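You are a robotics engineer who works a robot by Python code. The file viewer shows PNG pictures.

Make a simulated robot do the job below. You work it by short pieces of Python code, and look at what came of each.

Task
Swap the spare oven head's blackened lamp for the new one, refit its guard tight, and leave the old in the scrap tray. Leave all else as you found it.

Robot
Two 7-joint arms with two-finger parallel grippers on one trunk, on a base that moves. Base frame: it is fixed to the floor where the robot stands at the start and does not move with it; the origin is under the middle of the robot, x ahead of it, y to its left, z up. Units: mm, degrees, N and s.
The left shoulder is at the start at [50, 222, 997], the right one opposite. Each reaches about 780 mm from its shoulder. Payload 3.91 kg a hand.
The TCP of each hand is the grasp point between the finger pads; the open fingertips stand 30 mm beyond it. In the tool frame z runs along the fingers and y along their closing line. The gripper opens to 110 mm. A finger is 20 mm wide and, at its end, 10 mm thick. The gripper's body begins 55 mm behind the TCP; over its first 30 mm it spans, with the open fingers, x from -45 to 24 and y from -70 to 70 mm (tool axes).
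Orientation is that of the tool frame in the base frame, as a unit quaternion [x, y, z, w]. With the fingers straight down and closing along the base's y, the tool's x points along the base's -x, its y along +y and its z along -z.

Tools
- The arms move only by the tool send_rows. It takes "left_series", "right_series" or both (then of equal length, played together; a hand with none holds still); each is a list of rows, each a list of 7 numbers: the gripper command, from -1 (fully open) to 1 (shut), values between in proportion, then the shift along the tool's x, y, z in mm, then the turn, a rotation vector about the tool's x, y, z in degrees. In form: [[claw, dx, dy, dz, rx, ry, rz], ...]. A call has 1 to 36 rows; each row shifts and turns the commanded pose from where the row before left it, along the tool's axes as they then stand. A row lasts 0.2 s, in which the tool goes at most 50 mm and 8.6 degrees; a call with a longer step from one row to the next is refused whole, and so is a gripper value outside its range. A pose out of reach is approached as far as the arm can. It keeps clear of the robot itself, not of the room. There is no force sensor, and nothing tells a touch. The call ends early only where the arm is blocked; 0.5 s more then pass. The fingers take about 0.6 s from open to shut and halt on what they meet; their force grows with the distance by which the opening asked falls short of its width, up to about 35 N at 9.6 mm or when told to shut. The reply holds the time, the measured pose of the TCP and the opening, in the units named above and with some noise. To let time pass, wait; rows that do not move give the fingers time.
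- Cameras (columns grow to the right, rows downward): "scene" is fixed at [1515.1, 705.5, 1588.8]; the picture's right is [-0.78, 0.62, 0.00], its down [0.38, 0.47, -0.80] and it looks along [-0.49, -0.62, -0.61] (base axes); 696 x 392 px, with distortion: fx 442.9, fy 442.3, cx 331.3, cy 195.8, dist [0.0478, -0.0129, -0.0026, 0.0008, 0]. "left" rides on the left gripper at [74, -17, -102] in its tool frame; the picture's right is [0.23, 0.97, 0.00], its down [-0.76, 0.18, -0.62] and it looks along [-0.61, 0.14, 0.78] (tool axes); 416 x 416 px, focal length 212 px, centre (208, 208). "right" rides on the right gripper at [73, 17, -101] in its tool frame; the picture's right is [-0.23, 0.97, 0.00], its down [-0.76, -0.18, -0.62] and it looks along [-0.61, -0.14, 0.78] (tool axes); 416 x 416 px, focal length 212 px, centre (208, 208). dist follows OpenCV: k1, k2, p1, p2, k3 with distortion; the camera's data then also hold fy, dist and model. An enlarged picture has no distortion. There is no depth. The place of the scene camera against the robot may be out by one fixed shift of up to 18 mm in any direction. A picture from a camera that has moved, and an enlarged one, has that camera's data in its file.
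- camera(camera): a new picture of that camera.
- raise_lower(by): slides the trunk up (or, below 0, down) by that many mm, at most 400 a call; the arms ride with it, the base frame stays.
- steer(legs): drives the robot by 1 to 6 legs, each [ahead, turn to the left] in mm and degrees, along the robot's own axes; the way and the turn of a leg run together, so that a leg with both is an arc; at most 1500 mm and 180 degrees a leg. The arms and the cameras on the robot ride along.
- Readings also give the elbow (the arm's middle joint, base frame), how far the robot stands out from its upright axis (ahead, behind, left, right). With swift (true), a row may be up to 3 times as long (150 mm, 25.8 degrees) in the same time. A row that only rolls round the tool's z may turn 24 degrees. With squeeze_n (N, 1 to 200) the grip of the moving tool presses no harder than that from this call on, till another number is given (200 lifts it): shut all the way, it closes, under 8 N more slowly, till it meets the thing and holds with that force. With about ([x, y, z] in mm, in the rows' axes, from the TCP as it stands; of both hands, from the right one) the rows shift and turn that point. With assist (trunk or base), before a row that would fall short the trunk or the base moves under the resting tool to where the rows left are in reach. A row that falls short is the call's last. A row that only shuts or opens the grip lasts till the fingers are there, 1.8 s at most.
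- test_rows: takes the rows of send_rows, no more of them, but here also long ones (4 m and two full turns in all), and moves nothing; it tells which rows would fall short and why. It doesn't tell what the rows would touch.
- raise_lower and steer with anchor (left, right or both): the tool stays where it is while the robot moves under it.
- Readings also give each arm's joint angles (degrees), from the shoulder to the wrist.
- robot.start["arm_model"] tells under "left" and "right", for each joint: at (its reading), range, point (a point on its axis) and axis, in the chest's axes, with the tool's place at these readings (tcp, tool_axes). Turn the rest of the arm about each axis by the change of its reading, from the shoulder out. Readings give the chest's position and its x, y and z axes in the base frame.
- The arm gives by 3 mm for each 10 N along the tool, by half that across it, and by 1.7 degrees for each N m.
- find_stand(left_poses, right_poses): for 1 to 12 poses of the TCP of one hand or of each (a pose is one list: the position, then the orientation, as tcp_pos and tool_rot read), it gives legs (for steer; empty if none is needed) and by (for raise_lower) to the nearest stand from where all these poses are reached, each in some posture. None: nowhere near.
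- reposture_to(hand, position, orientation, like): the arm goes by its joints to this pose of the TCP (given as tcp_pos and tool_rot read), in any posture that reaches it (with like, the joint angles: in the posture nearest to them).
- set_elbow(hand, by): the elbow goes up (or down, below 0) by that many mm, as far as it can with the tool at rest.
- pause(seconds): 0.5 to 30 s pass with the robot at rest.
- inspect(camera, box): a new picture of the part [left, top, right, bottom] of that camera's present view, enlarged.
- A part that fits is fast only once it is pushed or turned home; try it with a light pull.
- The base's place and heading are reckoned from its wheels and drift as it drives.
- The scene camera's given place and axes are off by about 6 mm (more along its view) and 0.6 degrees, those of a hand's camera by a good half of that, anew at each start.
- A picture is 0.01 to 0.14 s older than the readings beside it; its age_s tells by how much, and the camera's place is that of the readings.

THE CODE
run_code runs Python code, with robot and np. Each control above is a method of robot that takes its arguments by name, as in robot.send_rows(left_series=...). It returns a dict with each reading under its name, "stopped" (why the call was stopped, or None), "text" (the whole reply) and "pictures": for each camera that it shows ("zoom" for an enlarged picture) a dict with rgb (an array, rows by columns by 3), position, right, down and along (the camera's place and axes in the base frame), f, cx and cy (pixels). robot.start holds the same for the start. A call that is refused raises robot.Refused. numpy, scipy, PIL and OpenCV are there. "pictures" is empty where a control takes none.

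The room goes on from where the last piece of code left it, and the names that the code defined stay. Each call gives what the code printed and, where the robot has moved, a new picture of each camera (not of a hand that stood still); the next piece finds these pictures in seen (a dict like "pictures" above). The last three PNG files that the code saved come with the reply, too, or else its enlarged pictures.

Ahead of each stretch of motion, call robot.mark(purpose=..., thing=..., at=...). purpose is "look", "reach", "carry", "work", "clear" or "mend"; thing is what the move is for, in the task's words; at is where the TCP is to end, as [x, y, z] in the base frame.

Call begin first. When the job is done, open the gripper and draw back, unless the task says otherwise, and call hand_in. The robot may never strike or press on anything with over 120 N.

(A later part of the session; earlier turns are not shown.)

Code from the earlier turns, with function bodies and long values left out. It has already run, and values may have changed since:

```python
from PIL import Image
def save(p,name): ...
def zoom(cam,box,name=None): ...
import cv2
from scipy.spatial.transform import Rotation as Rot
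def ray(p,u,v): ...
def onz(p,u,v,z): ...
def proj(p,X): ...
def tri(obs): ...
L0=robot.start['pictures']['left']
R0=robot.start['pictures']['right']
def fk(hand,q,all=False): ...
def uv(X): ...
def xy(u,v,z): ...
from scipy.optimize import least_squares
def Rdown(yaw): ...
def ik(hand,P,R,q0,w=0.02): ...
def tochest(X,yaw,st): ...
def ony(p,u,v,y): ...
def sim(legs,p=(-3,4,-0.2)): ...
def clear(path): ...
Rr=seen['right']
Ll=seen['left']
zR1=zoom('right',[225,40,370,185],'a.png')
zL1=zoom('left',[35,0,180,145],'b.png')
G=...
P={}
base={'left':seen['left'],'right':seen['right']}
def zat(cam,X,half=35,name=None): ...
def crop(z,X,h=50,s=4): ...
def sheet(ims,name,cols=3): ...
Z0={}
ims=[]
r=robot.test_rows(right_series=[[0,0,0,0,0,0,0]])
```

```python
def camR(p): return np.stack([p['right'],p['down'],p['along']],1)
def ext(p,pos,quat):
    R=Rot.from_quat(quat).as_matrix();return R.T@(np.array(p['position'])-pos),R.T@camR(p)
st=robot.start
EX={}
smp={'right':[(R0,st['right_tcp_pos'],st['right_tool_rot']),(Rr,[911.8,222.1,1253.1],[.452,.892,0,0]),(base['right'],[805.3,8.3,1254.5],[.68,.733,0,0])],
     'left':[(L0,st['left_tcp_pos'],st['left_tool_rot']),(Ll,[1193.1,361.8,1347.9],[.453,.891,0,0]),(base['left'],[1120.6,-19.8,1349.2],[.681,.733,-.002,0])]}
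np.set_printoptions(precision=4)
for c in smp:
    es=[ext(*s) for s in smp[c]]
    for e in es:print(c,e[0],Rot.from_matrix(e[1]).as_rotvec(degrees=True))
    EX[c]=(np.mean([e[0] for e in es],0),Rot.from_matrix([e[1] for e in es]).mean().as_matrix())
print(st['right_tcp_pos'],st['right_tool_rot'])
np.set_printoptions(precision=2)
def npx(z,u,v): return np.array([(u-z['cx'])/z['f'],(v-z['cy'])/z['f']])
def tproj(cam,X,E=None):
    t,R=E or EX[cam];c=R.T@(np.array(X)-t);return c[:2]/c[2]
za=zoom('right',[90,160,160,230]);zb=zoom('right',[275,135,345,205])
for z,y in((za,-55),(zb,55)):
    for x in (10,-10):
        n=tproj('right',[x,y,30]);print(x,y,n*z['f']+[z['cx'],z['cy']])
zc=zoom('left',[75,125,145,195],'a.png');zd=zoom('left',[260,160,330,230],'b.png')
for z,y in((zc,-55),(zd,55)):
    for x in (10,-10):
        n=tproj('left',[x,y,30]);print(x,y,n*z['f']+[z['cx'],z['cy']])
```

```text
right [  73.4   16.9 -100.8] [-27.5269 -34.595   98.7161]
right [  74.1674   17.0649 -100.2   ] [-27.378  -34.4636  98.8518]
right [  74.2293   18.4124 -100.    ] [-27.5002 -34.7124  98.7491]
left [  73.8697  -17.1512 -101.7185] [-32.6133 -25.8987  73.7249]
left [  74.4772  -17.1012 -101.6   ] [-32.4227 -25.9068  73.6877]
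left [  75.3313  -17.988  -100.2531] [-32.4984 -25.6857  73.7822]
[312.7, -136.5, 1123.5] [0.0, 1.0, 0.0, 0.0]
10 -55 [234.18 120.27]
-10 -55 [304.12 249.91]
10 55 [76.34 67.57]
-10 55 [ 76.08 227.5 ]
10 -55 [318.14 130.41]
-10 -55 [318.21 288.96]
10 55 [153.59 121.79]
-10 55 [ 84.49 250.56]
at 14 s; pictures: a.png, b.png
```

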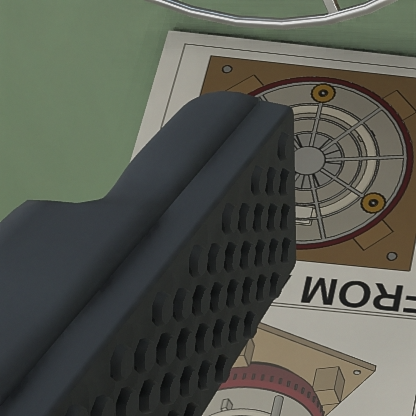

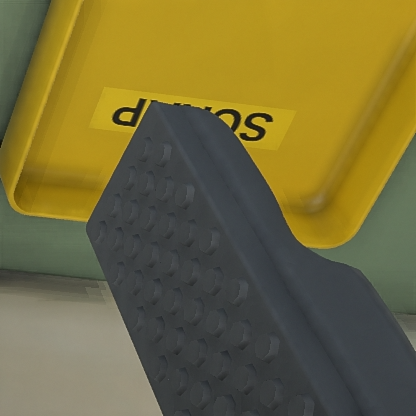

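```python
Mx=np.diag([1,-1,1.]);Mc=np.diag([-1,1,1.])
tm=(EX['right'][0]+Mx@EX['left'][0])/2
Rm=Rot.from_matrix([EX['right'][1],Mx@EX['left'][1]@Mc]).mean().as_matrix()
EX={'right':(tm,Rm),'left':(Mx@tm,Mx@Rm@Mc)};print(tm,Rm)
def ortho(R): return Rot.from_matrix(R).as_matrix()
def toolpose(cam,p):
    t,R=EX[cam];Rt=ortho(camR(p))@R.T;return np.array(p['position'])-Rt@t,Rt
def pose(h): return toolpose(h,robot.camera(camera=h)['pictures'][h])
def yawof(R): return np.degrees(np.arctan2(R[1,0],R[0,0]))
def tilt(R): return np.degrees(R[:2,2])
LOG=[];last={}
def rep(r,hands=('right',)):
    last.update(r);LOG.append(({k:v for k,v in r.items() if k!='pictures'},{h:pose(h) for h in ('left','right')}))
    if r['stopped']: print('STOPPED',r['stopped'])
    for h in hands:
        p,R=LOG[-1][1][h];Rq=Rot.from_quat(r[h+'_tool_rot']).as_matrix()
        print(f"t={r['time']} {h} cam-pose {p} yaw {yawof(R):.2f} tilt {tilt(R)} | read {np.array(r[h+'_tcp_pos'])} yaw {yawof(Rq):.1f} w {r[h+'_width']} q {r[h+'_joint angles']} chest z {r['chest position'][2]}")
def ease(n,k=0.3):
    t=(np.arange(n)+.5)/n;v=np.minimum(1,np.minimum(t,1-t)/k) if k else np.ones(n);return np.r_[0,np.cumsum(v)/v.sum()]
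def plan(p0,R0,wps,g,dyaw=0,Rend=None,vmax=40,wmax=8.3,n=None,k=0.25,g0=None):
    """smooth path through waypoints (base frame); yaw changes by dyaw (deg, +ccw from above); tilt is levelled on the way"""
    pts=np.array([p0]+[np.array(w,float) for w in wps])
    if len(pts)>2:
        q=pts
        for _ in range(3):
            q=np.array([q[0]]+[x for a,b in zip(q[:-1],q[1:]) for x in (.75*a+.25*b,.25*a+.75*b)]+[q[-1]]) if _ or not SHARP else q
        pts=q
    s=np.r_[0,np.cumsum(np.linalg.norm(np.diff(pts,axis=0),axis=1))]+np.arange(len(pts))*1e-9
    y0=yawof(R0);Re=Rdown(y0+dyaw) if Rend is None else Rend
    Rz=lambda a:Rot.from_euler('z',a,degrees=True).as_matrix()
    res=Rot.from_matrix((Rz(dyaw)@R0).T@Re).as_rotvec()
    N=n or 1
    while True:
        e=ease(N,k if N>2 else 0);m=np.diff(e).max()
        if n or (m*s[-1]<=vmax and m*np.hypot(dyaw,np.degrees(np.linalg.norm(res)))<=wmax):break
        N+=1
    Ps=np.stack([np.interp(e*s[-1],s,pts[:,i]) for i in range(3)],1)
    Rs=[Rz(dyaw*x)@R0@Rot.from_rotvec(res*x).as_matrix() for x in e]
    return [[float(g),*map(float,Rs[i].T@(Ps[i+1]-Ps[i])),*map(float,Rot.from_matrix(Rs[i].T@Rs[i+1]).as_rotvec(degrees=True))] for i in range(N)]
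SHARP=False
gw=lambda w: 1-2*w/110
pr,Rr_=pose('right');pl,Rl_=pose('left');print(pr,yawof(Rr_),pl,yawof(Rl_))
rr=plan(pr,Rr_,[[865,23,1190]],gw(60),dyaw=-110);ll=plan(pl,Rl_,[[1240,-40,1100]],gw(110),dyaw=0,n=len(rr))
print(len(rr),robot.test_rows(right_series=rr,left_series=ll)['text'])
print(uv(onz(base['right'],110,77,845)),uv(onz(base['right'],204,66,857)),uv(onz(base['right'],231,169,857)))
```

```text
[  74.25   17.44 -100.76] [[-0.23 -0.76 -0.61]
 [ 0.97 -0.18 -0.14]
 [-0.   -0.62  0.78]]
[ 806.14    8.16 1253.9 ] 94.27573154526598 [1120.06  -18.51 1348.53] 94.20514773034445
18 every row is in reach
[ -6.78   9.65 845.  ] [183.69 -33.36 857.  ] [ 176.53 -268.64  857.  ]
at 14 s; pictures: scene
```

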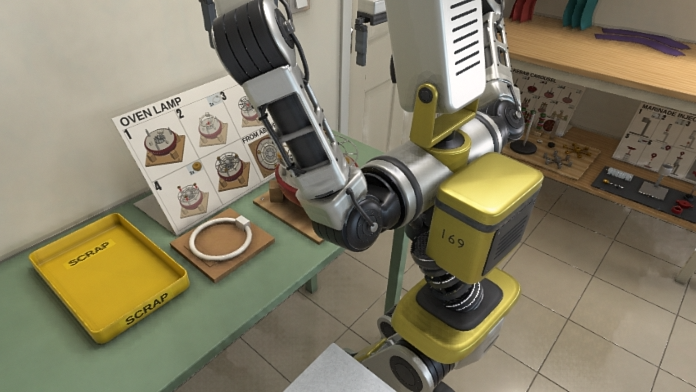

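```python
from scipy import ndimage as ndi
def rect(z,C,half=20,res=0.1,yaw=0):
    n=int(2*half/res);g=(np.arange(n)+.5)*res-half
    a,b=np.meshgrid(g,-g);c,s=np.cos(np.radians(yaw)),np.sin(np.radians(yaw))
    X=np.stack([C[0]+a*c-b*s,C[1]+a*s+b*c,np.full(a.shape,C[2])],-1)
    uvs=proj(z,X.reshape(-1,3)).reshape(n,n,2).astype(np.float32)-PXO
    return cv2.remap(np.ascontiguousarray(z['rgb']),uvs[...,0],uvs[...,1],cv2.INTER_CUBIC),X
PXO=0.5
def fitcirc(pts):
    x,y=pts.T;c=np.linalg.lstsq(np.c_[2*x,2*y,np.ones(len(x))],x*x+y*y,rcond=None)[0];r=np.sqrt(c[2]+c[0]**2+c[1]**2)
    s=least_squares(lambda p:np.hypot(x-p[0],y-p[1])-p[2],[c[0],c[1],r],loss='cauchy',f_scale=1.0);return s.x,np.median(np.abs(s.fun))
def findnut(z,C,r0=4.4):
    C=np.array(C,float)
    im,X=rect(z,C,24);f=im.astype(float)
    m=(f[...,0]-f[...,2]>0.42*f[...,0])&(f[...,0]>f[...,1])&(f[...,0]>60)&(f[...,1]>0.5*f[...,0])
    gi=np.log(f[...,0]+10)-0.8*np.maximum(0,(f[...,2]+1)/(f[...,0]+1)-0.45)*3
    yy,xx=np.mgrid[-110:111,-110:111]*0.1;rr=np.hypot(xx,yy)
    k=((rr>r0+.6)&(rr<10)).astype(float);k/=k.sum();k2=(rr<r0-.4).astype(float);k2/=k2.sum()
    sc=cv2.filter2D(gi,-1,k-k2)+2*cv2.filter2D(m.astype(float),-1,k)
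    i,j=np.unravel_index(np.argmax(sc),sc.shape);c=np.array([j,i],float)
    for it in range(3):
        an=np.linspace(0,2*np.pi,72,endpoint=False);rs=np.arange((r0-1.6)*10,(r0+2.4)*10,.5)
        pr=np.stack([ndi.map_coordinates(f[...,ch],[c[1]+np.outer(np.sin(an),rs),c[0]+np.outer(np.cos(an),rs)],order=1) for ch in range(3)],-1)
        ref=pr[:,-8:].mean(1,keepdims=True);d=np.linalg.norm(pr-ref,axis=2);pts=[]
        for a,dd in zip(an,d):
            th=max(0.45*np.percentile(dd,80),12);ii=np.where(dd>th)[0]
            if len(ii):pts.append(c+rs[ii[-1]]*np.array([np.cos(a),np.sin(a)]))
        cc,e=fitcirc(np.array(pts));c=cc[:2]
    W=np.array([C[0]+(c[0]+.5)*.1-24,C[1]-((c[1]+.5)*.1-24),C[2]])
    v=im.copy();cv2.circle(v,(int(c[0]*16),int(c[1]*16)),int(cc[2]*16),(0,0,255),1,cv2.LINE_AA,4);cv2.circle(v,(int(c[0]*16),int(c[1]*16)),120*16,(255,0,0),1,cv2.LINE_AA,4)
    return W,cc[2]*.1,e*.1,Image.fromarray(v).resize((320,320))
OBS=[]
def addobs(cam,name,z,W):
    u,v=proj(z,W)[0];OBS.append((cam,name,toolpose(cam,z),npx(z,u,v)))
ims=[]
for (cam,n),z in Z0.items():
    W,r,e,im=findnut(z,[*P[n][:2],1023]);print(cam,n,W,round(r,2),round(e,2));ims.append(im);addobs(cam,n,z,W)
sheet(ims,'a.png')
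```

```text
right n1 [ 874.43 -103.56 1023.  ] 4.29 0.06
right n2 [1018.2   -81.08 1023.  ] 4.28 0.07
right n3 [ 926.79   32.32 1023.  ] 4.26 0.04
left n1 [ 873.57  -98.69 1023.  ] 4.42 0.07
left n2 [1020.83  -73.97 1023.  ] 4.38 0.06
left n3 [ 925.86   40.96 1023.  ] 4.39 0.09
at 14 s; pictures: a.png
```

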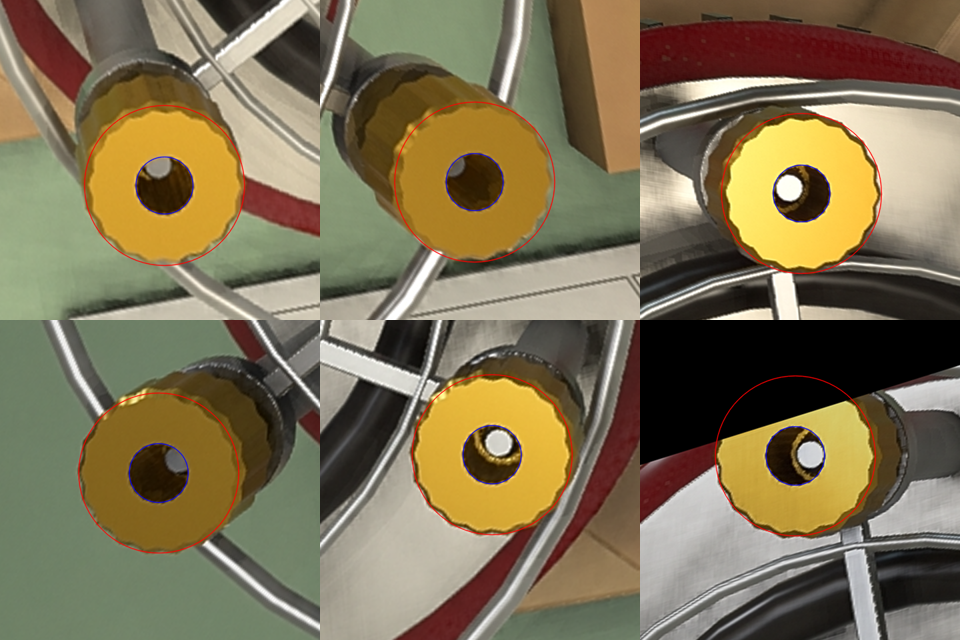

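```python
robot.mark(purpose='reach',thing='guard nut (near)',at=[926,35,1043])
r=robot.send_rows(right_series=rr,left_series=ll);rep(r,('right','left'));print(r['left_elbow'],r['right_elbow'])
def visible(cam,X):
    p=robot.camera(camera=cam)['pictures'][cam];u,v=proj(p,X)[0];return (np.array(X)-p['position'])@p['along']>0 and 8<u<408 and 8<v<235,(round(u),round(v))
def looknuts(cam,names,name='a.png',add=True):
    ims=[];out={}
    for n in names:
        ok,px=visible(cam,P[n])
        if not ok: print(n,'not in view',px);continue
        z=zat(cam,P[n]);W,r,e,im=findnut(z,P[n]);print(cam,n,W,round(r,2),round(e,2));ims.append(im);out[n]=(z,W)
        if add and e<0.15 and 3.9<r<4.8: addobs(cam,n,z,W)
    if ims: sheet(ims,name)
    return out
for n in ('n1','n2','n3'):P[n][2]=1023
o=looknuts('right',['n1','n2','n3'])
```

```text
t=18.2 right cam-pose [ 863.71   24.33 1190.08] yaw -15.73 tilt [ 0.03 -0.05] | read [ 865.2   22.3 1189.8] yaw -15.5 w 60.2 q [153.3, 26.8, -111.6, 105.9, -34.6, 89.1, -2.8] chest z 1127.5
t=18.2 left cam-pose [1239.71  -41.59 1101.23] yaw 94.17 tilt [-0.04 -0.  ] | read [1239.   -40.7 1099.5] yaw 94.2 w 110.0 q [142.5, 57.3, -124.9, 105.4, 117.9, -94.3, 40.7] chest z 1127.5
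[1394.4, 199.7, 1258.2] [591.9, 125.5, 1368.9]
right n1 [ 869.92  -98.57 1023.  ] 4.25 0.05
n2 not in view (229, -169)
right n3 [ 922.04   35.75 1023.  ] 4.23 0.07
at 18 s; pictures: scene, right, left, a.png
```

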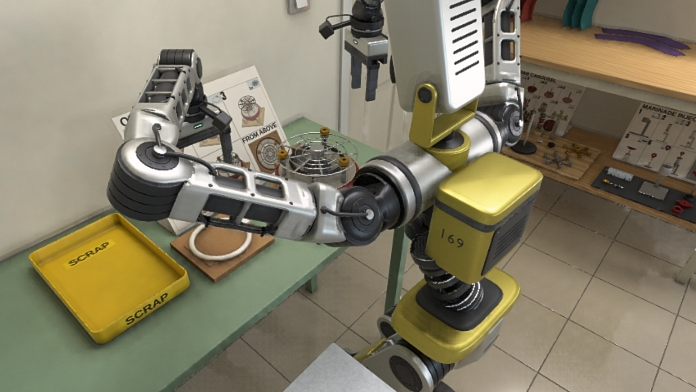

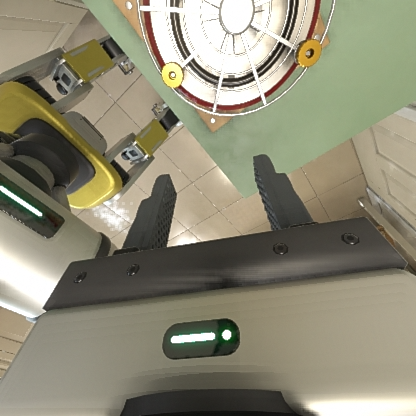

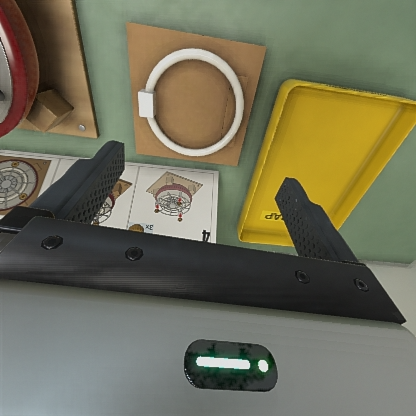

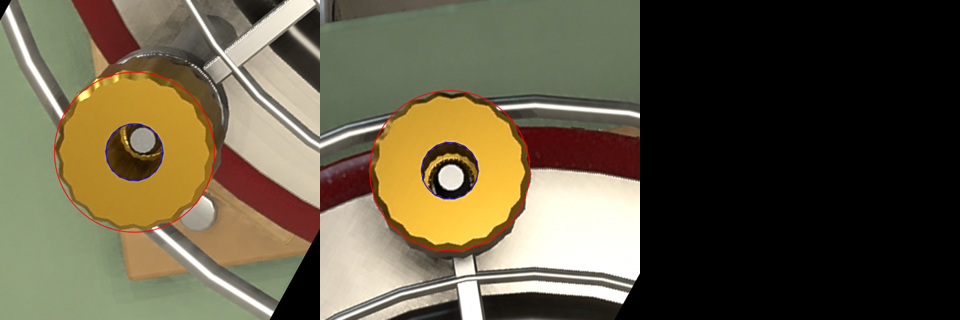

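```python
def chest():
    return np.array(last['chest position']),ortho(np.array(last['chest axes']).T)
def ikb(h,Pb,yaw,q0=None,j7=None):
    c,Rc=chest();q0=np.array(last[h+'_joint angles'] if q0 is None else q0,float)
    if j7 is not None:q0[6]=j7
    return ik(h,Rc.T@(np.array(Pb)-c),Rc.T@Rdown(yaw),q0)
print(ikb('right',[924,35,1075],-155,j7=150))
pr,Rr_=pose('right');rr=plan(pr,Rr_,[[924,35,1075]],gw(44),dyaw=-155-yawof(Rr_));print(len(rr),robot.test_rows(right_series=rr)['text'])
r=robot.send_rows(right_series=rr);rep(r)
o=looknuts('right',['n1','n2','n3'])
```

```text
(array([ 142.17,   15.93, -112.2 ,  115.26,  -43.97,   69.38,  149.53]), np.float64(0.003082644508531664))
23 every row is in reach
t=23.3 right cam-pose [ 927.87   34.47 1074.87] yaw -154.79 tilt [-0.02  0.18] | read [ 925.3   34.3 1074.6] yaw -154.7 w 44.2 q [151.8, 11.0, -121.6, 115.0, -33.3, 62.7, 139.9] chest z 1126.6
n1 not in view (-11, 28)
right n2 [1016.54  -68.45 1023.  ] 4.14 0.06
right n3 [ 928.08   40.83 1023.  ] 4.15 0.05
at 23 s; pictures: scene, right, a.png
```

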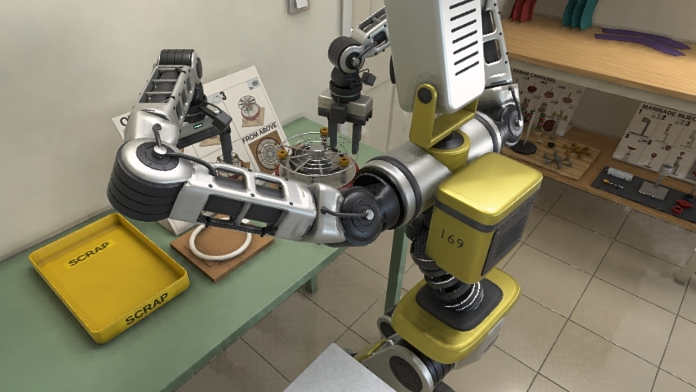

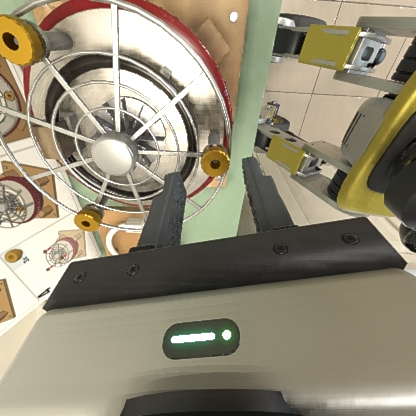

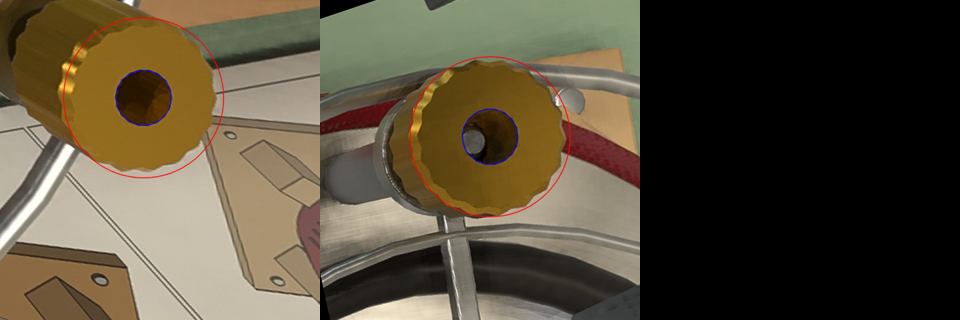

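```python
z=zoom('right',[0,5,70,75]);C=onz(seen['right'],17,38,1023);W,r_,e,im=findnut(z,C,4.2);print(W,r_,e);addobs('right','n1',z,W);im.save('a.png')
SM={'right':[(p,pos,q) for p,pos,q in smp['right']],'left':[(p,pos,q) for p,pos,q in smp['left']]}
def dsamples(h):
    out=[]
    for p,pos,q in SM[h]:
        pc,Rc=toolpose(h,p);out.append(np.r_[Rc.T@(np.array(pos)-pc),Rot.from_matrix(Rc.T@Rot.from_quat(q).as_matrix()).as_rotvec(degrees=True)])
    for r,ps in LOG:
        pc,Rc=ps[h];out.append(np.r_[Rc.T@(np.array(r[h+'_tcp_pos'])-pc),Rot.from_matrix(Rc.T@Rot.from_quat(r[h+'_tool_rot']).as_matrix()).as_rotvec(degrees=True)])
    return np.array(out)
print(dsamples('right'));print(dsamples('left'));print(LOG[-1][1]['left'][0],LOG[-2][1]['left'][0])
def BA(obs,fing=None,verbose=True,st=2.5,sr=0.35):
    names=sorted({o[1] for o in obs});
    def E(x,c):
        i=0 if c=='right' else 6;t,R=EX[c];return t+x[i:i+3],R@Rot.from_rotvec(x[i+3:i+6],degrees=True).as_matrix()
    def f(x):
        out=[x[0:3]/st,x[3:6]/sr,x[6:9]/st,x[9:12]/sr]
        for c,n,(p,R),m in obs:
            X=R.T@(x[12+3*names.index(n):][:3]-p);d=np.linalg.norm(X-EX[c][0]);out.append((tproj(c,X,E(x,c))-m)/np.hypot(0.3/d,0.0005))
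        for c,X,m,s in (fing or []): out.append((tproj(c,X,E(x,c))-m)/s)
        return np.concatenate(out)
    x0=np.r_[np.zeros(12),np.concatenate([P[n] for n in names])];s=least_squares(f,x0);x=s.x
    sd=np.sqrt(np.diag(np.linalg.inv(s.jac.T@s.jac)))
    if verbose:
        print('right',x[:6],sd[:6]);print('left',x[6:12],sd[6:12])
        for i,n in enumerate(names):print(n,x[12+3*i:15+3*i],sd[12+3*i:15+3*i])
        print('res',s.fun[12:])
    return {c:E(x,c) for c in ('right','left')},{n:x[12+3*i:15+3*i] for i,n in enumerate(names)}
FING=[('right',[9.5,-55,30],npx(za,286,120),.006),('right',[-9.5,-55,30],npx(za,344,240),.006),('right',[9.5,55,30],npx(zb,86,84),.006),('right',[-9.5,55,30],npx(zb,84,226),.006),
('left',[9.5,-55,30],npx(zc,293,106),.006),('left',[-9.5,-55,30],npx(zc,295,265),.006),('left',[9.5,55,30],npx(zd,152,103),.006),('left',[-9.5,55,30],npx(zd,86,230),.006)]
BA(OBS);BA(OBS,FING);
```

```text
Traceback (most recent call last):
  File "code21", line 1, in <module>
    z=zoom('right',[0,5,70,75]);C=onz(seen['right'],17,38,1023);W,r_,e,im=findnut(z,C,4.2);print(W,r_,e);addobs('right','n1',z,W);im.save('a.png')
                                                                          ~~~~~~~^^^^^^^^^
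  File "code18", line 28, in findnut
    cc,e=fitcirc(np.array(pts));c=cc[:2]
         ~~~~~~~^^^^^^^^^^^^^^^
  File "code18", line 10, in fitcirc
    x,y=pts.T;c=np.linalg.lstsq(np.c_[2*x,2*y,np.ones(len(x))],x*x+y*y,rcond=None)[0];r=np.sqrt(c[2]+c[0]**2+c[1]**2)
    ^^^
ValueError: not enough values to unpack (expected 2, got 0)
at 23 s; pictures: 103_zoom.png
```

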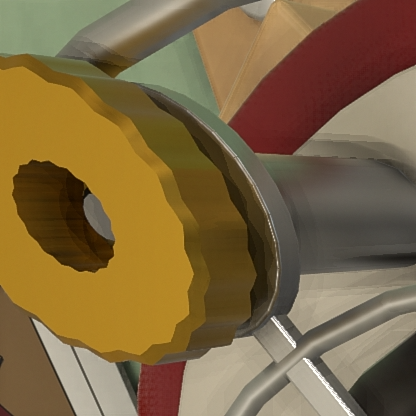

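```python
z=zoom('right',[0,5,70,75]);OBS.append(('right','n1',toolpose('right',z),npx(z,64,216)))
SM={'right':[(p,pos,q) for p,pos,q in smp['right']],'left':[(p,pos,q) for p,pos,q in smp['left']]}
def dsamples(h):
    out=[]
    for p,pos,q in SM[h]:
        pc,Rc=toolpose(h,p);out.append(np.r_[Rc.T@(np.array(pos)-pc),Rot.from_matrix(Rc.T@Rot.from_quat(q).as_matrix()).as_rotvec(degrees=True)])
    for r,ps in LOG:
        pc,Rc=ps[h];out.append(np.r_[Rc.T@(np.array(r[h+'_tcp_pos'])-pc),Rot.from_matrix(Rc.T@Rot.from_quat(r[h+'_tool_rot']).as_matrix()).as_rotvec(degrees=True)])
    return np.array(out)
print(dsamples('right'));print(dsamples('left'));print(LOG[-1][1]['left'][0],LOG[-2][1]['left'][0])
def BA(obs,fing=None,verbose=True,st=2.5,sr=0.35):
    names=sorted({o[1] for o in obs});
    def E(x,c):
        i=0 if c=='right' else 6;t,R=EX[c];return t+x[i:i+3],R@Rot.from_rotvec(x[i+3:i+6],degrees=True).as_matrix()
    def f(x):
        out=[x[0:3]/st,x[3:6]/sr,x[6:9]/st,x[9:12]/sr]
        for c,n,(p,R),m in obs:
            X=R.T@(x[12+3*names.index(n):][:3]-p);d=np.linalg.norm(X-EX[c][0]);out.append((tproj(c,X,E(x,c))-m)/np.hypot(0.3/d,0.0005))
        for c,X,m,s in (fing or []): out.append((tproj(c,X,E(x,c))-m)/s)
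        return np.concatenate(out)
    x0=np.r_[np.zeros(12),np.concatenate([P[n] for n in names])];s=least_squares(f,x0);x=s.x
    sd=np.sqrt(np.diag(np.linalg.inv(s.jac.T@s.jac)))
    if verbose:
        print('right',x[:6],sd[:6]);print('left',x[6:12],sd[6:12])
        for i,n in enumerate(names):print(n,x[12+3*i:15+3*i],sd[12+3*i:15+3*i])
        print('res',s.fun[12:])
    return {c:E(x,c) for c in ('right','left')},{n:x[12+3*i:15+3*i] for i,n in enumerate(names)}
FING=[('right',[9.5,-55,30],npx(za,286,120),.006),('right',[-9.5,-55,30],npx(za,344,240),.006),('right',[9.5,55,30],npx(zb,86,84),.006),('right',[-9.5,55,30],npx(zb,84,226),.006),
('left',[9.5,-55,30],npx(zc,293,106),.006),('left',[-9.5,-55,30],npx(zc,295,265),.006),('left',[9.5,55,30],npx(zd,152,103),.006),('left',[-9.5,55,30],npx(zd,86,230),.006)]
BA(OBS);BA(OBS,FING);
zoom('right',[160,130,270,240],'a.png');zoom('scene',[290,115,400,177],'b.png')
```

```text
[[ 0.98  0.47  0.12  0.    0.06  0.05]
 [-0.13  0.35 -0.72  0.05 -0.11 -0.05]
 [ 0.2  -0.83 -0.6  -0.07  0.11 -0.02]
 [ 1.98  1.55  0.28 -0.09 -0.14 -0.21]
 [ 2.4   0.95  0.27 -0.05  0.01 -0.08]]
[[ 0.53 -0.32  1.08  0.03  0.09 -0.01]
 [-0.25 -0.12  0.79 -0.12 -0.01  0.  ]
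 [-1.32  0.44 -0.67  0.07 -0.14 -0.01]
 [ 0.94 -0.65  1.73  0.04 -0.08 -0.04]
 [ 0.98 -0.65  1.76  0.05 -0.06 -0.05]]
[1239.72  -41.63 1101.26] [1239.71  -41.59 1101.23]
right [ 6.15 -2.63 -3.23  0.17  0.29 -0.23] [0.51 0.47 1.94 0.13 0.13 0.19]
left [-1.82  1.33  3.19 -0.32  0.09  0.35] [1.81 1.76 1.94 0.24 0.21 0.21]
n1 [ 875.06 -102.59 1014.78] [0.43 0.43 2.18]
n2 [1023.7   -78.49 1014.77] [0.55 0.75 2.26]
n3 [ 928.48   38.09 1014.69] [0.29 0.26 2.14]
res [ 0.02  0.11  0.18 -0.22  0.05  0.09 -0.14 -0.31  0.01 -0.15  0.15  0.36
  0.23 -0.26 -0.47  0.55 -0.33 -0.17 -0.05 -0.1   0.13 -0.05]
right [ 5.45 -2.99 -7.73  0.31  0.26 -0.13] [0.46 0.42 0.73 0.11 0.12 0.15]
left [-2.24  2.13  1.11 -0.27 -0.12  0.27] [0.78 0.66 0.8  0.15 0.15 0.13]
n1 [ 875.03 -102.22 1019.71] [0.37 0.4  1.06]
n2 [1023.12  -78.33 1019.62] [0.42 0.59 1.07]
n3 [ 928.5    37.93 1019.54] [0.25 0.23 1.  ]
res [ 0.94  0.18 -0.08 -0.71  0.39  0.5  -0.16 -0.09 -0.1   0.25  0.25 -0.08
 -0.44 -0.44 -0.2   0.35 -0.38  0.07  0.17 -0.37  0.06 -0.7   0.63  1.3
  0.68  0.85 -1.39  1.36 -1.22  1.25  0.11  0.43  0.25 -0.01 -0.12 -0.17
 -0.18 -0.28]
at 23 s; pictures: a.png, b.png
```

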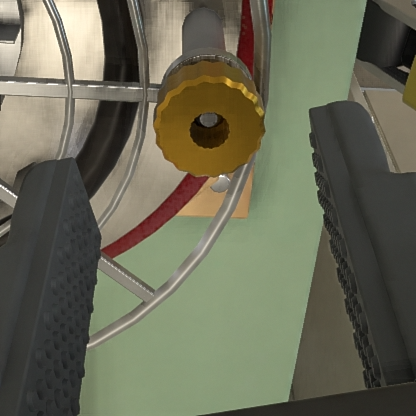

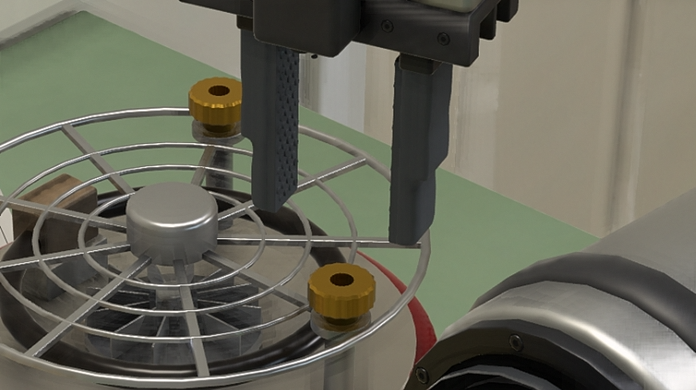

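```python
def shift_tool(h,d):
    d=np.array(d,float);EX[h]=(EX[h][0]-d,EX[h][1])
    for i,(c,n,(p,R),m) in enumerate(OBS):
        if c==h: OBS[i]=(c,n,(p+R@d,R),m)
    for r,ps in LOG: ps[h]=(ps[h][0]+ps[h][1]@d,ps[h][1])
shift_tool('right',[1.4,0.4,0]);shift_tool('left',[0.2,-0.2,0.8])
E,PP=BA(OBS,FING)
def fix(cam,z):
    p,R=toolpose(cam,z);t,Rc=E[cam];Rw=R@Rc
    return dict(z,position=p+R@t,right=Rw[:,0],down=Rw[:,1],along=Rw[:,2])
from PIL import ImageDraw
def overlay(z,polys,s=2,col=(255,0,0)):
    im=Image.fromarray(z['rgb']).resize((z['rgb'].shape[1]*s,z['rgb'].shape[0]*s),Image.BICUBIC);d=ImageDraw.Draw(im)
    for pl in polys:
        q=proj(z,np.array(pl))*s
        if len(q)==1: d.ellipse([q[0,0]-2,q[0,1]-2,q[0,0]+2,q[0,1]+2],fill=col)
        else: d.line([tuple(x) for x in q],fill=col,width=1)
    return im
def circ(C,r,n=48): a=np.linspace(0,2*np.pi,n+1);return np.array(C)+r*np.c_[np.cos(a),np.sin(a),0*a]
def fingers(h,w,pz=None):
    p,R=pz or pose(h);return [[p+R@np.array(x) for x in [(10,s*w/2,0),(10,s*w/2,30),(-10,s*w/2,30),(-10,s*w/2,0)]] for s in (1,-1)]
z=fix('right',zoom('right',[165,135,265,235]))
overlay(z,fingers('right',44.2)+[circ(PP['n3'],12),circ(PP['n3']-[0,0,11],12)]).save('a.png')
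zs=zoom('scene',[290,115,400,177])
overlay(zs,fingers('right',44.2)+[circ(PP[n],12) for n in PP]+[circ(PP[n]-[0,0,11],12) for n in PP]).save('b.png');print(pose('right')[0])
```

```text
right [ 5.76 -2.83 -6.37  0.24  0.27 -0.18] [0.46 0.42 0.72 0.11 0.12 0.15]
left [-2.08  1.74  1.94 -0.29 -0.04  0.28] [0.78 0.66 0.8  0.15 0.15 0.13]
n1 [ 875.05 -102.33 1018.25] [0.37 0.4  1.05]
n2 [1023.24  -78.29 1018.29] [0.42 0.59 1.07]
n3 [ 928.46   37.97 1018.13] [0.25 0.23 0.99]
res [ 0.59  0.05 -0.01 -0.57  0.29  0.41 -0.16 -0.06 -0.09  0.17  0.27 -0.04
 -0.19 -0.31 -0.21  0.43 -0.33  0.01  0.02 -0.25  0.08 -0.43 -0.    0.78
  0.16  0.52 -0.61  0.62 -0.52  0.77  0.08  0.4   0.2  -0.03 -0.15 -0.19
 -0.21 -0.3 ]
[ 926.43   34.23 1074.87]
at 23 s; pictures: a.png, b.png
```

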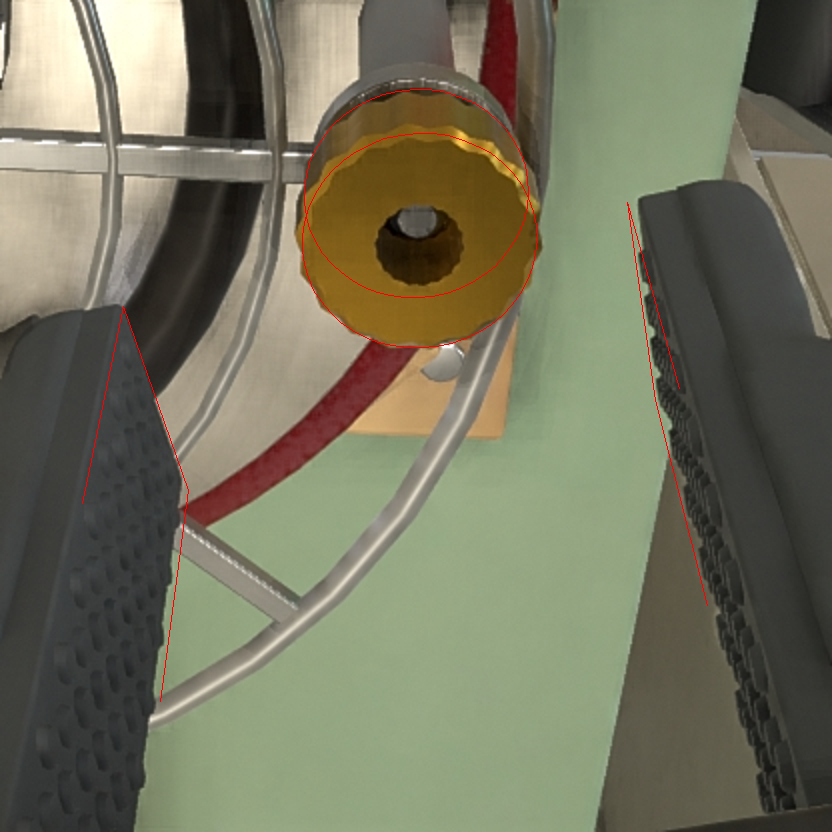

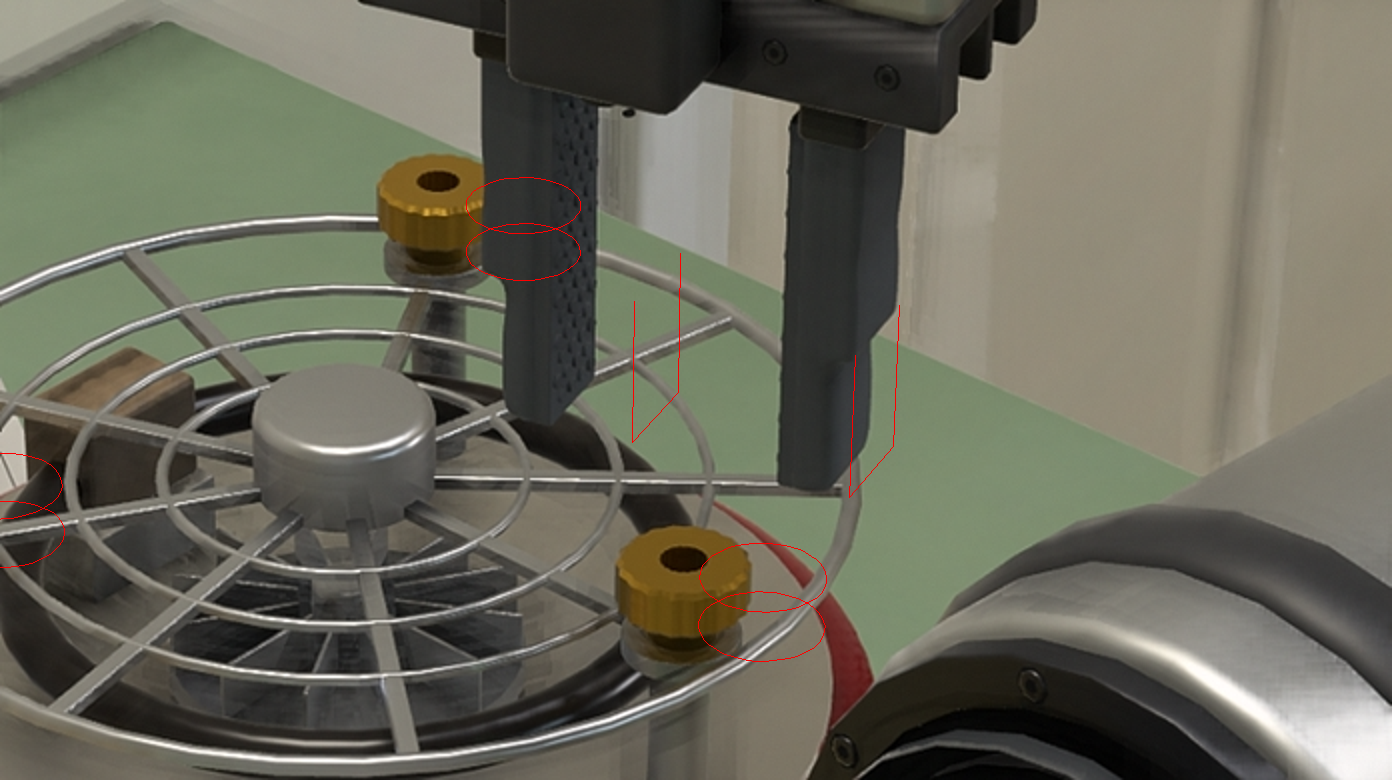

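```python
P.update(PP)
def go(h,wps,g,dyaw=0,yaw=None,extra=[],**k):
    p,R=pose(h)
    if yaw is not None: dyaw=(yaw-yawof(R)+180)%360-180
    rows=plan(p,R,wps,g,dyaw=dyaw,**k)+extra
    r=robot.send_rows(**{h+'_series':rows});rep(r,(h,));return r
def rows(h,rs,**k):
    r=robot.send_rows(**{h+'_series':[[float(x) for x in a] for a in rs]},**k);rep(r,(h,));return r
def intool(h,X): p,R=pose(h);return R.T@(np.array(X)-p)
def seenut(h,C,r0=4.5):
    z=fix(h,zatf(h,C));W,r,e,im=findnut(z,C,r0);return W,r,e,im,z
def zatf(cam,X,half=35):
    p=fix(cam,robot.camera(camera=cam)['pictures'][cam]);u,v=proj(p,X)[0]
    u=min(max(u,half),416-half);v=min(max(v,half),416-half)
    return zoom(cam,[int(round(u-half)),int(round(v-half)),int(round(u+half)),int(round(v+half))])
ZG=1037.5
c=P['n3'];go('right',[[c[0],c[1],1055],[c[0],c[1],ZG]],gw(44),dyaw=-18,vmax=12)
W,r_,e,im,z=seenut('right',c);print(W,r_,e,intool('right',W));addobs('right','n3',zatf('right',c),W) if False else None
overlay(z,fingers('right',44.2)+[circ(c,12.5)]).save('a.png')
```

```text
t=25.2 right cam-pose [ 928.65   37.22 1036.58] yaw -172.94 tilt [-0.02  0.21] | read [ 928.    37.6 1036.6] yaw -173.0 w 44.2 q [153.0, 5.5, -127.1, 118.3, -30.9, 53.1, 155.9] chest z 1126.6
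[ 928.35   37.54 1018.13] 4.419721530795555 0.0691717710686877 [ 0.26  0.29 18.45]
at 25 s; pictures: scene, right, a.png
```

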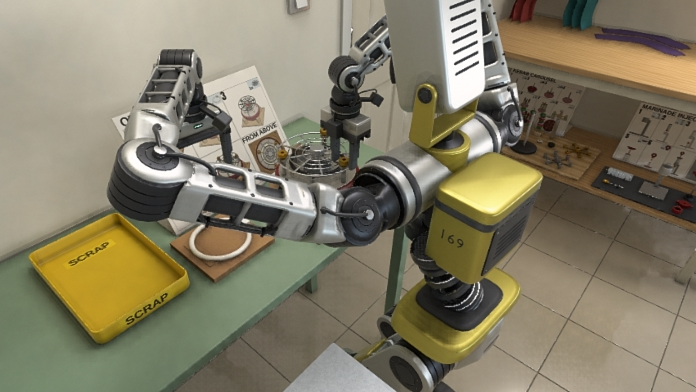

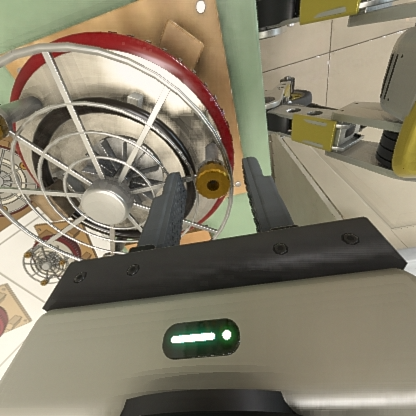

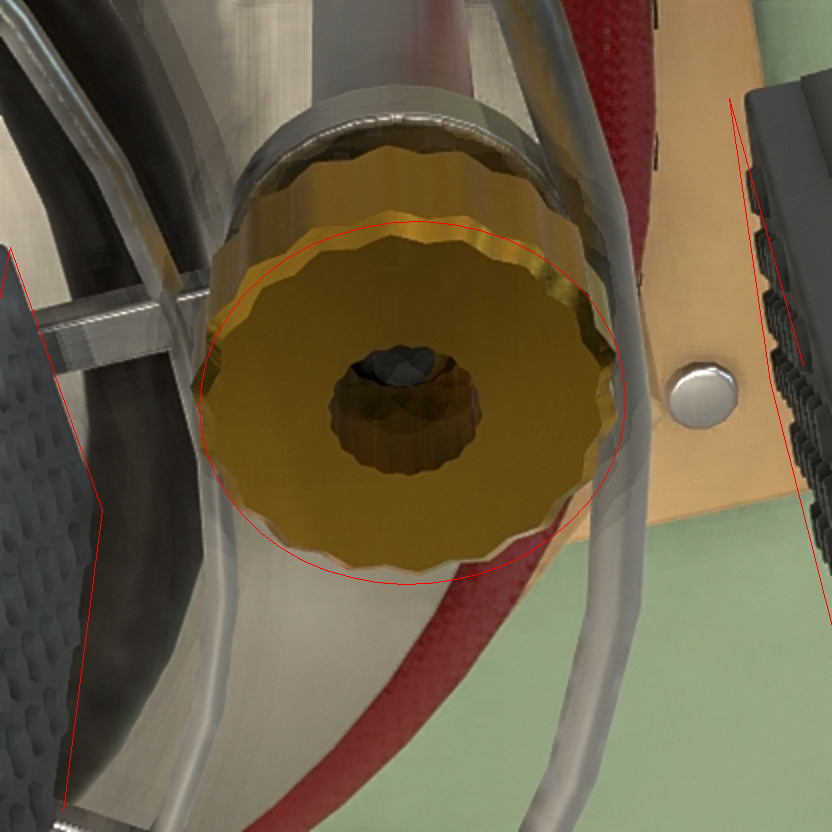

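```python
robot.mark(purpose='work',thing='guard nut (near): unscrew',at=[928.5,37.5,1039])
def roll(g,ang,dz=0,wmax=22,k=0.2):
    N=2
    while np.diff(ease(N,k)).max()*abs(ang)>wmax:N+=1
    return [[g,0,0,dz*d,0,0,ang*d] for d in np.diff(ease(N,k))]
rows('right',[[1,0,0,0,0,0,0]])
def nutstate(h='right',name='a.png',ztop=None):
    p,R=pose(h);C=p+R@np.array([0,0,18.5])
    if ztop:C[2]=ztop
    W,r_,e,im,z=seenut(h,C);print('nut',W,'r %.2f e %.2f'%(r_,e),'in tool',intool(h,W));return W,z
W,z=nutstate();z_a=z;sa=zoom('scene',[290,125,400,187])
try: rows('right',roll(1,-310,dz=-1.2))
except robot.Refused as ex: print('refused',ex)
W,z=nutstate();sb=zoom('scene',[290,125,400,187])
sheet([Image.fromarray(z_a['rgb']),Image.fromarray(z['rgb'])],'a.png',2);sheet([Image.fromarray(sa['rgb']),Image.fromarray(sb['rgb'])],'b.png',1)
```

```text
t=26.2 right cam-pose [ 928.78   37.11 1036.61] yaw -172.94 tilt [-0.    0.21] | read [ 928.1   37.5 1036.6] yaw -173.0 w 23.8 q [153.0, 5.5, -127.1, 118.3, -30.9, 53.1, 155.9] chest z 1126.6
nut [ 928.31   37.39 1018.11] r 4.42 e 0.06 in tool [ 0.44  0.28 18.5 ]
t=30.2 right cam-pose [ 927.99   39.55 1037.65] yaw 137.05 tilt [-0.01  0.26] | read [ 928.2   37.2 1038.9] yaw 137.1 w 23.8 q [104.3, 18.9, -82.6, 118.5, -72.2, 93.8, -121.7] chest z 1127.9
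nut [ 927.84   40.16 1019.15] r 4.39 e 0.06 in tool [ 0.47  0.28 18.5 ]
at 30 s; pictures: scene, right, a.png, b.png
```

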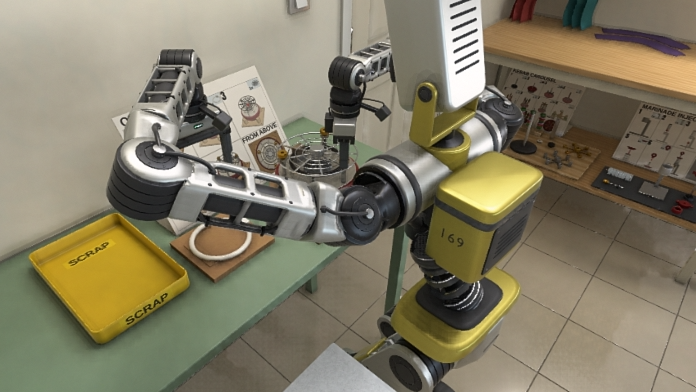

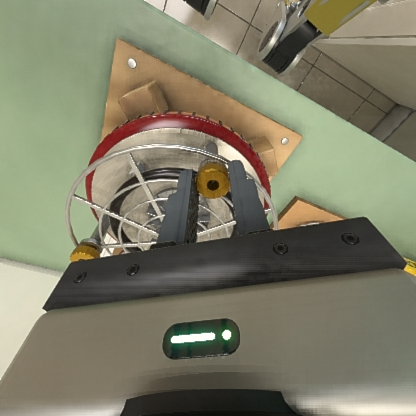

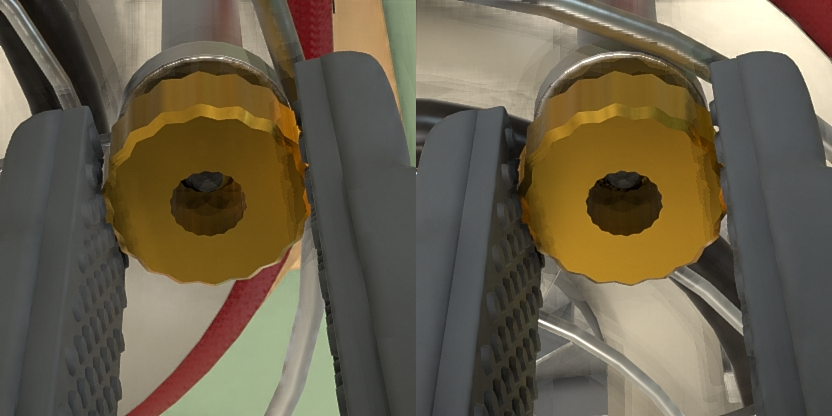

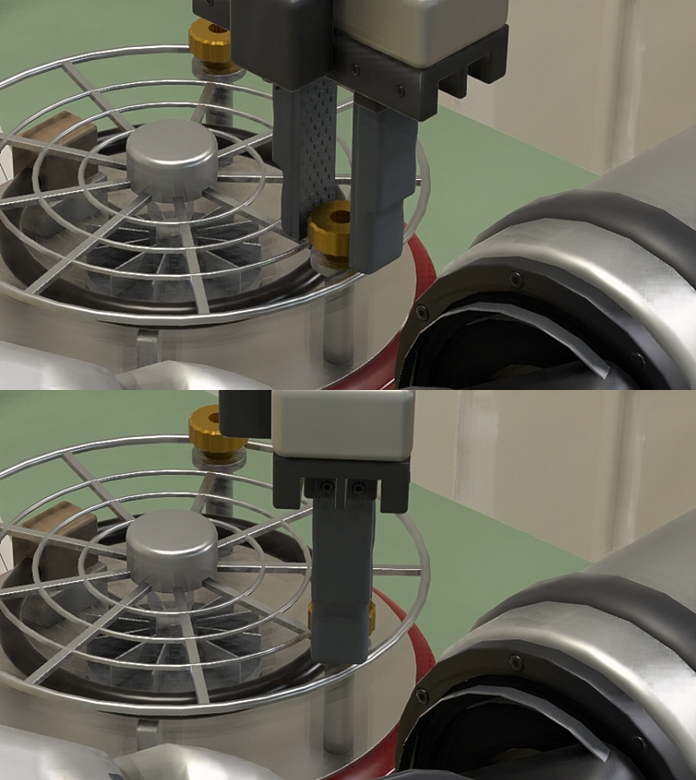

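```python
def cr(z,box,s): return Image.fromarray(z['rgb']).crop(box).resize(((box[2]-box[0])*s,(box[3]-box[1])*s),Image.BICUBIC)
def gam(im,g=0.6): return Image.fromarray((255*(np.asarray(im)/255.)**g).astype(np.uint8))
print(z_a['cx'],z_a['cy'],z['cx'],z['cy'])
sheet([gam(cr(z_a,(100,0,320,260),3)),gam(cr(z,(100,0,320,260),3))],'a.png',2)
sheet([cr(sa,(280,170,420,300),4),cr(sb,(280,170,420,300),4)],'b.png',2)
for r,ps in LOG: print(r['time'],r['chest position'],r['robot x, y, heading'],r['left_tcp_pos'],ps['left'][0],r['trunk travel left (down, up)'],r['right_elbow'])
```

```text
178.3 338.7 178.3 338.7
18.2 [919.7, 330.4, 1127.5] [922.0, 333.0, -85.7] [1239.0, -40.7, 1099.5] [1239.5   -41.4  1100.43] [-369.0, 113.0] [591.9, 125.5, 1368.9]
23.3 [919.9, 330.4, 1126.6] [922.0, 333.0, -85.7] [1239.0, -40.7, 1099.5] [1239.51  -41.44 1100.46] [-369.0, 113.0] [672.1, 113.1, 1383.0]
25.2 [919.9, 330.4, 1126.6] [922.0, 333.0, -85.7] [1239.0, -40.7, 1099.5] [1239.41  -41.43 1100.35] [-369.0, 113.0] [700.9, 118.5, 1386.8]
26.2 [919.9, 330.4, 1126.6] [922.0, 333.0, -85.7] [1239.0, -40.7, 1099.5] [1239.51  -41.43 1100.35] [-369.0, 113.0] [700.9, 118.5, 1386.8]
30.2 [920.5, 328.7, 1127.9] [922.0, 333.0, -85.7] [1239.0, -40.7, 1099.4] [1239.49  -41.41 1100.23] [-369.0, 113.0] [647.1, -21.8, 1201.4]
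at 30 s; pictures: a.png, b.png
```

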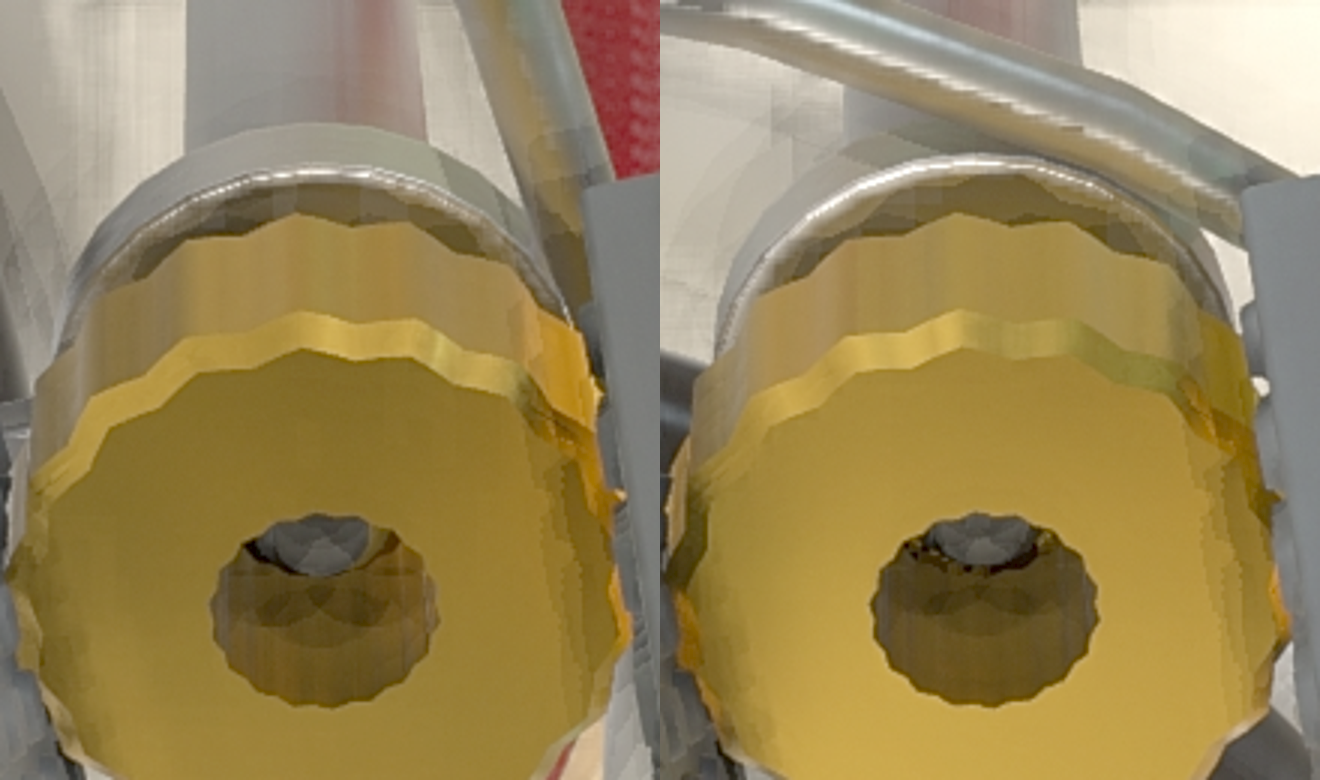

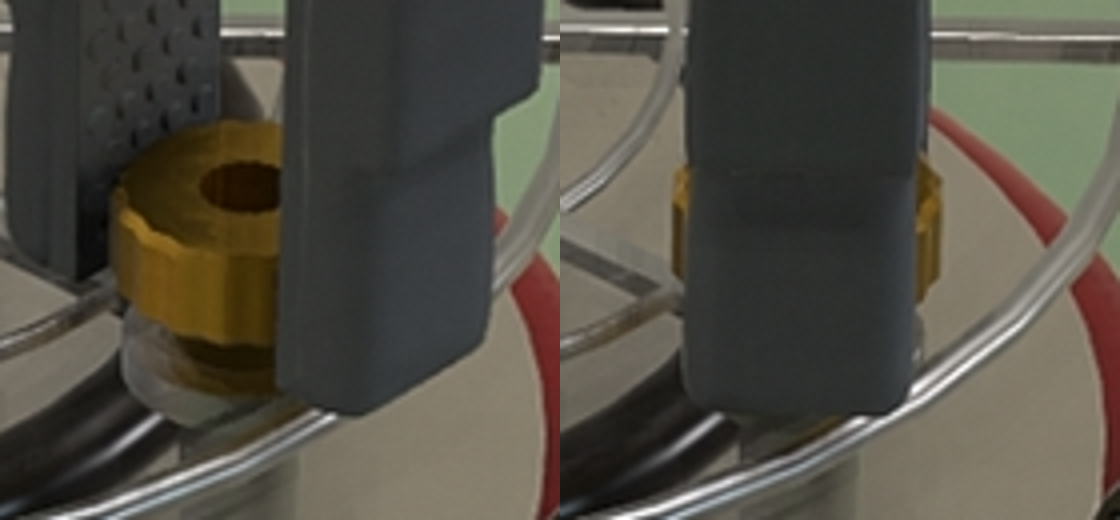

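```python
z_b=z
rows('right',[[1,0,0,-1.5,0,0,0],[1,0,0,-1.5,0,0,0]])
W,z=nutstate();sc=zoom('scene',[290,125,400,187])
sheet([gam(cr(z_b,(100,0,320,260),3)),gam(cr(z,(100,0,320,260),3))],'a.png',2)
sheet([cr(sb,(280,170,420,300),4),cr(sc,(280,170,420,300),4)],'b.png',2)
```

```text
t=30.7 right cam-pose [ 928.02   39.62 1037.64] yaw 137.00 tilt [-0.02  0.26] | read [ 928.2   37.2 1038.9] yaw 137.1 w 23.8 q [104.3, 18.8, -82.6, 118.5, -72.2, 93.8, -121.5] chest z 1128.1
nut [ 927.86   40.23 1019.14] r 4.39 e 0.06 in tool [ 0.47  0.28 18.5 ]
at 31 s; pictures: scene, a.png, b.png
```

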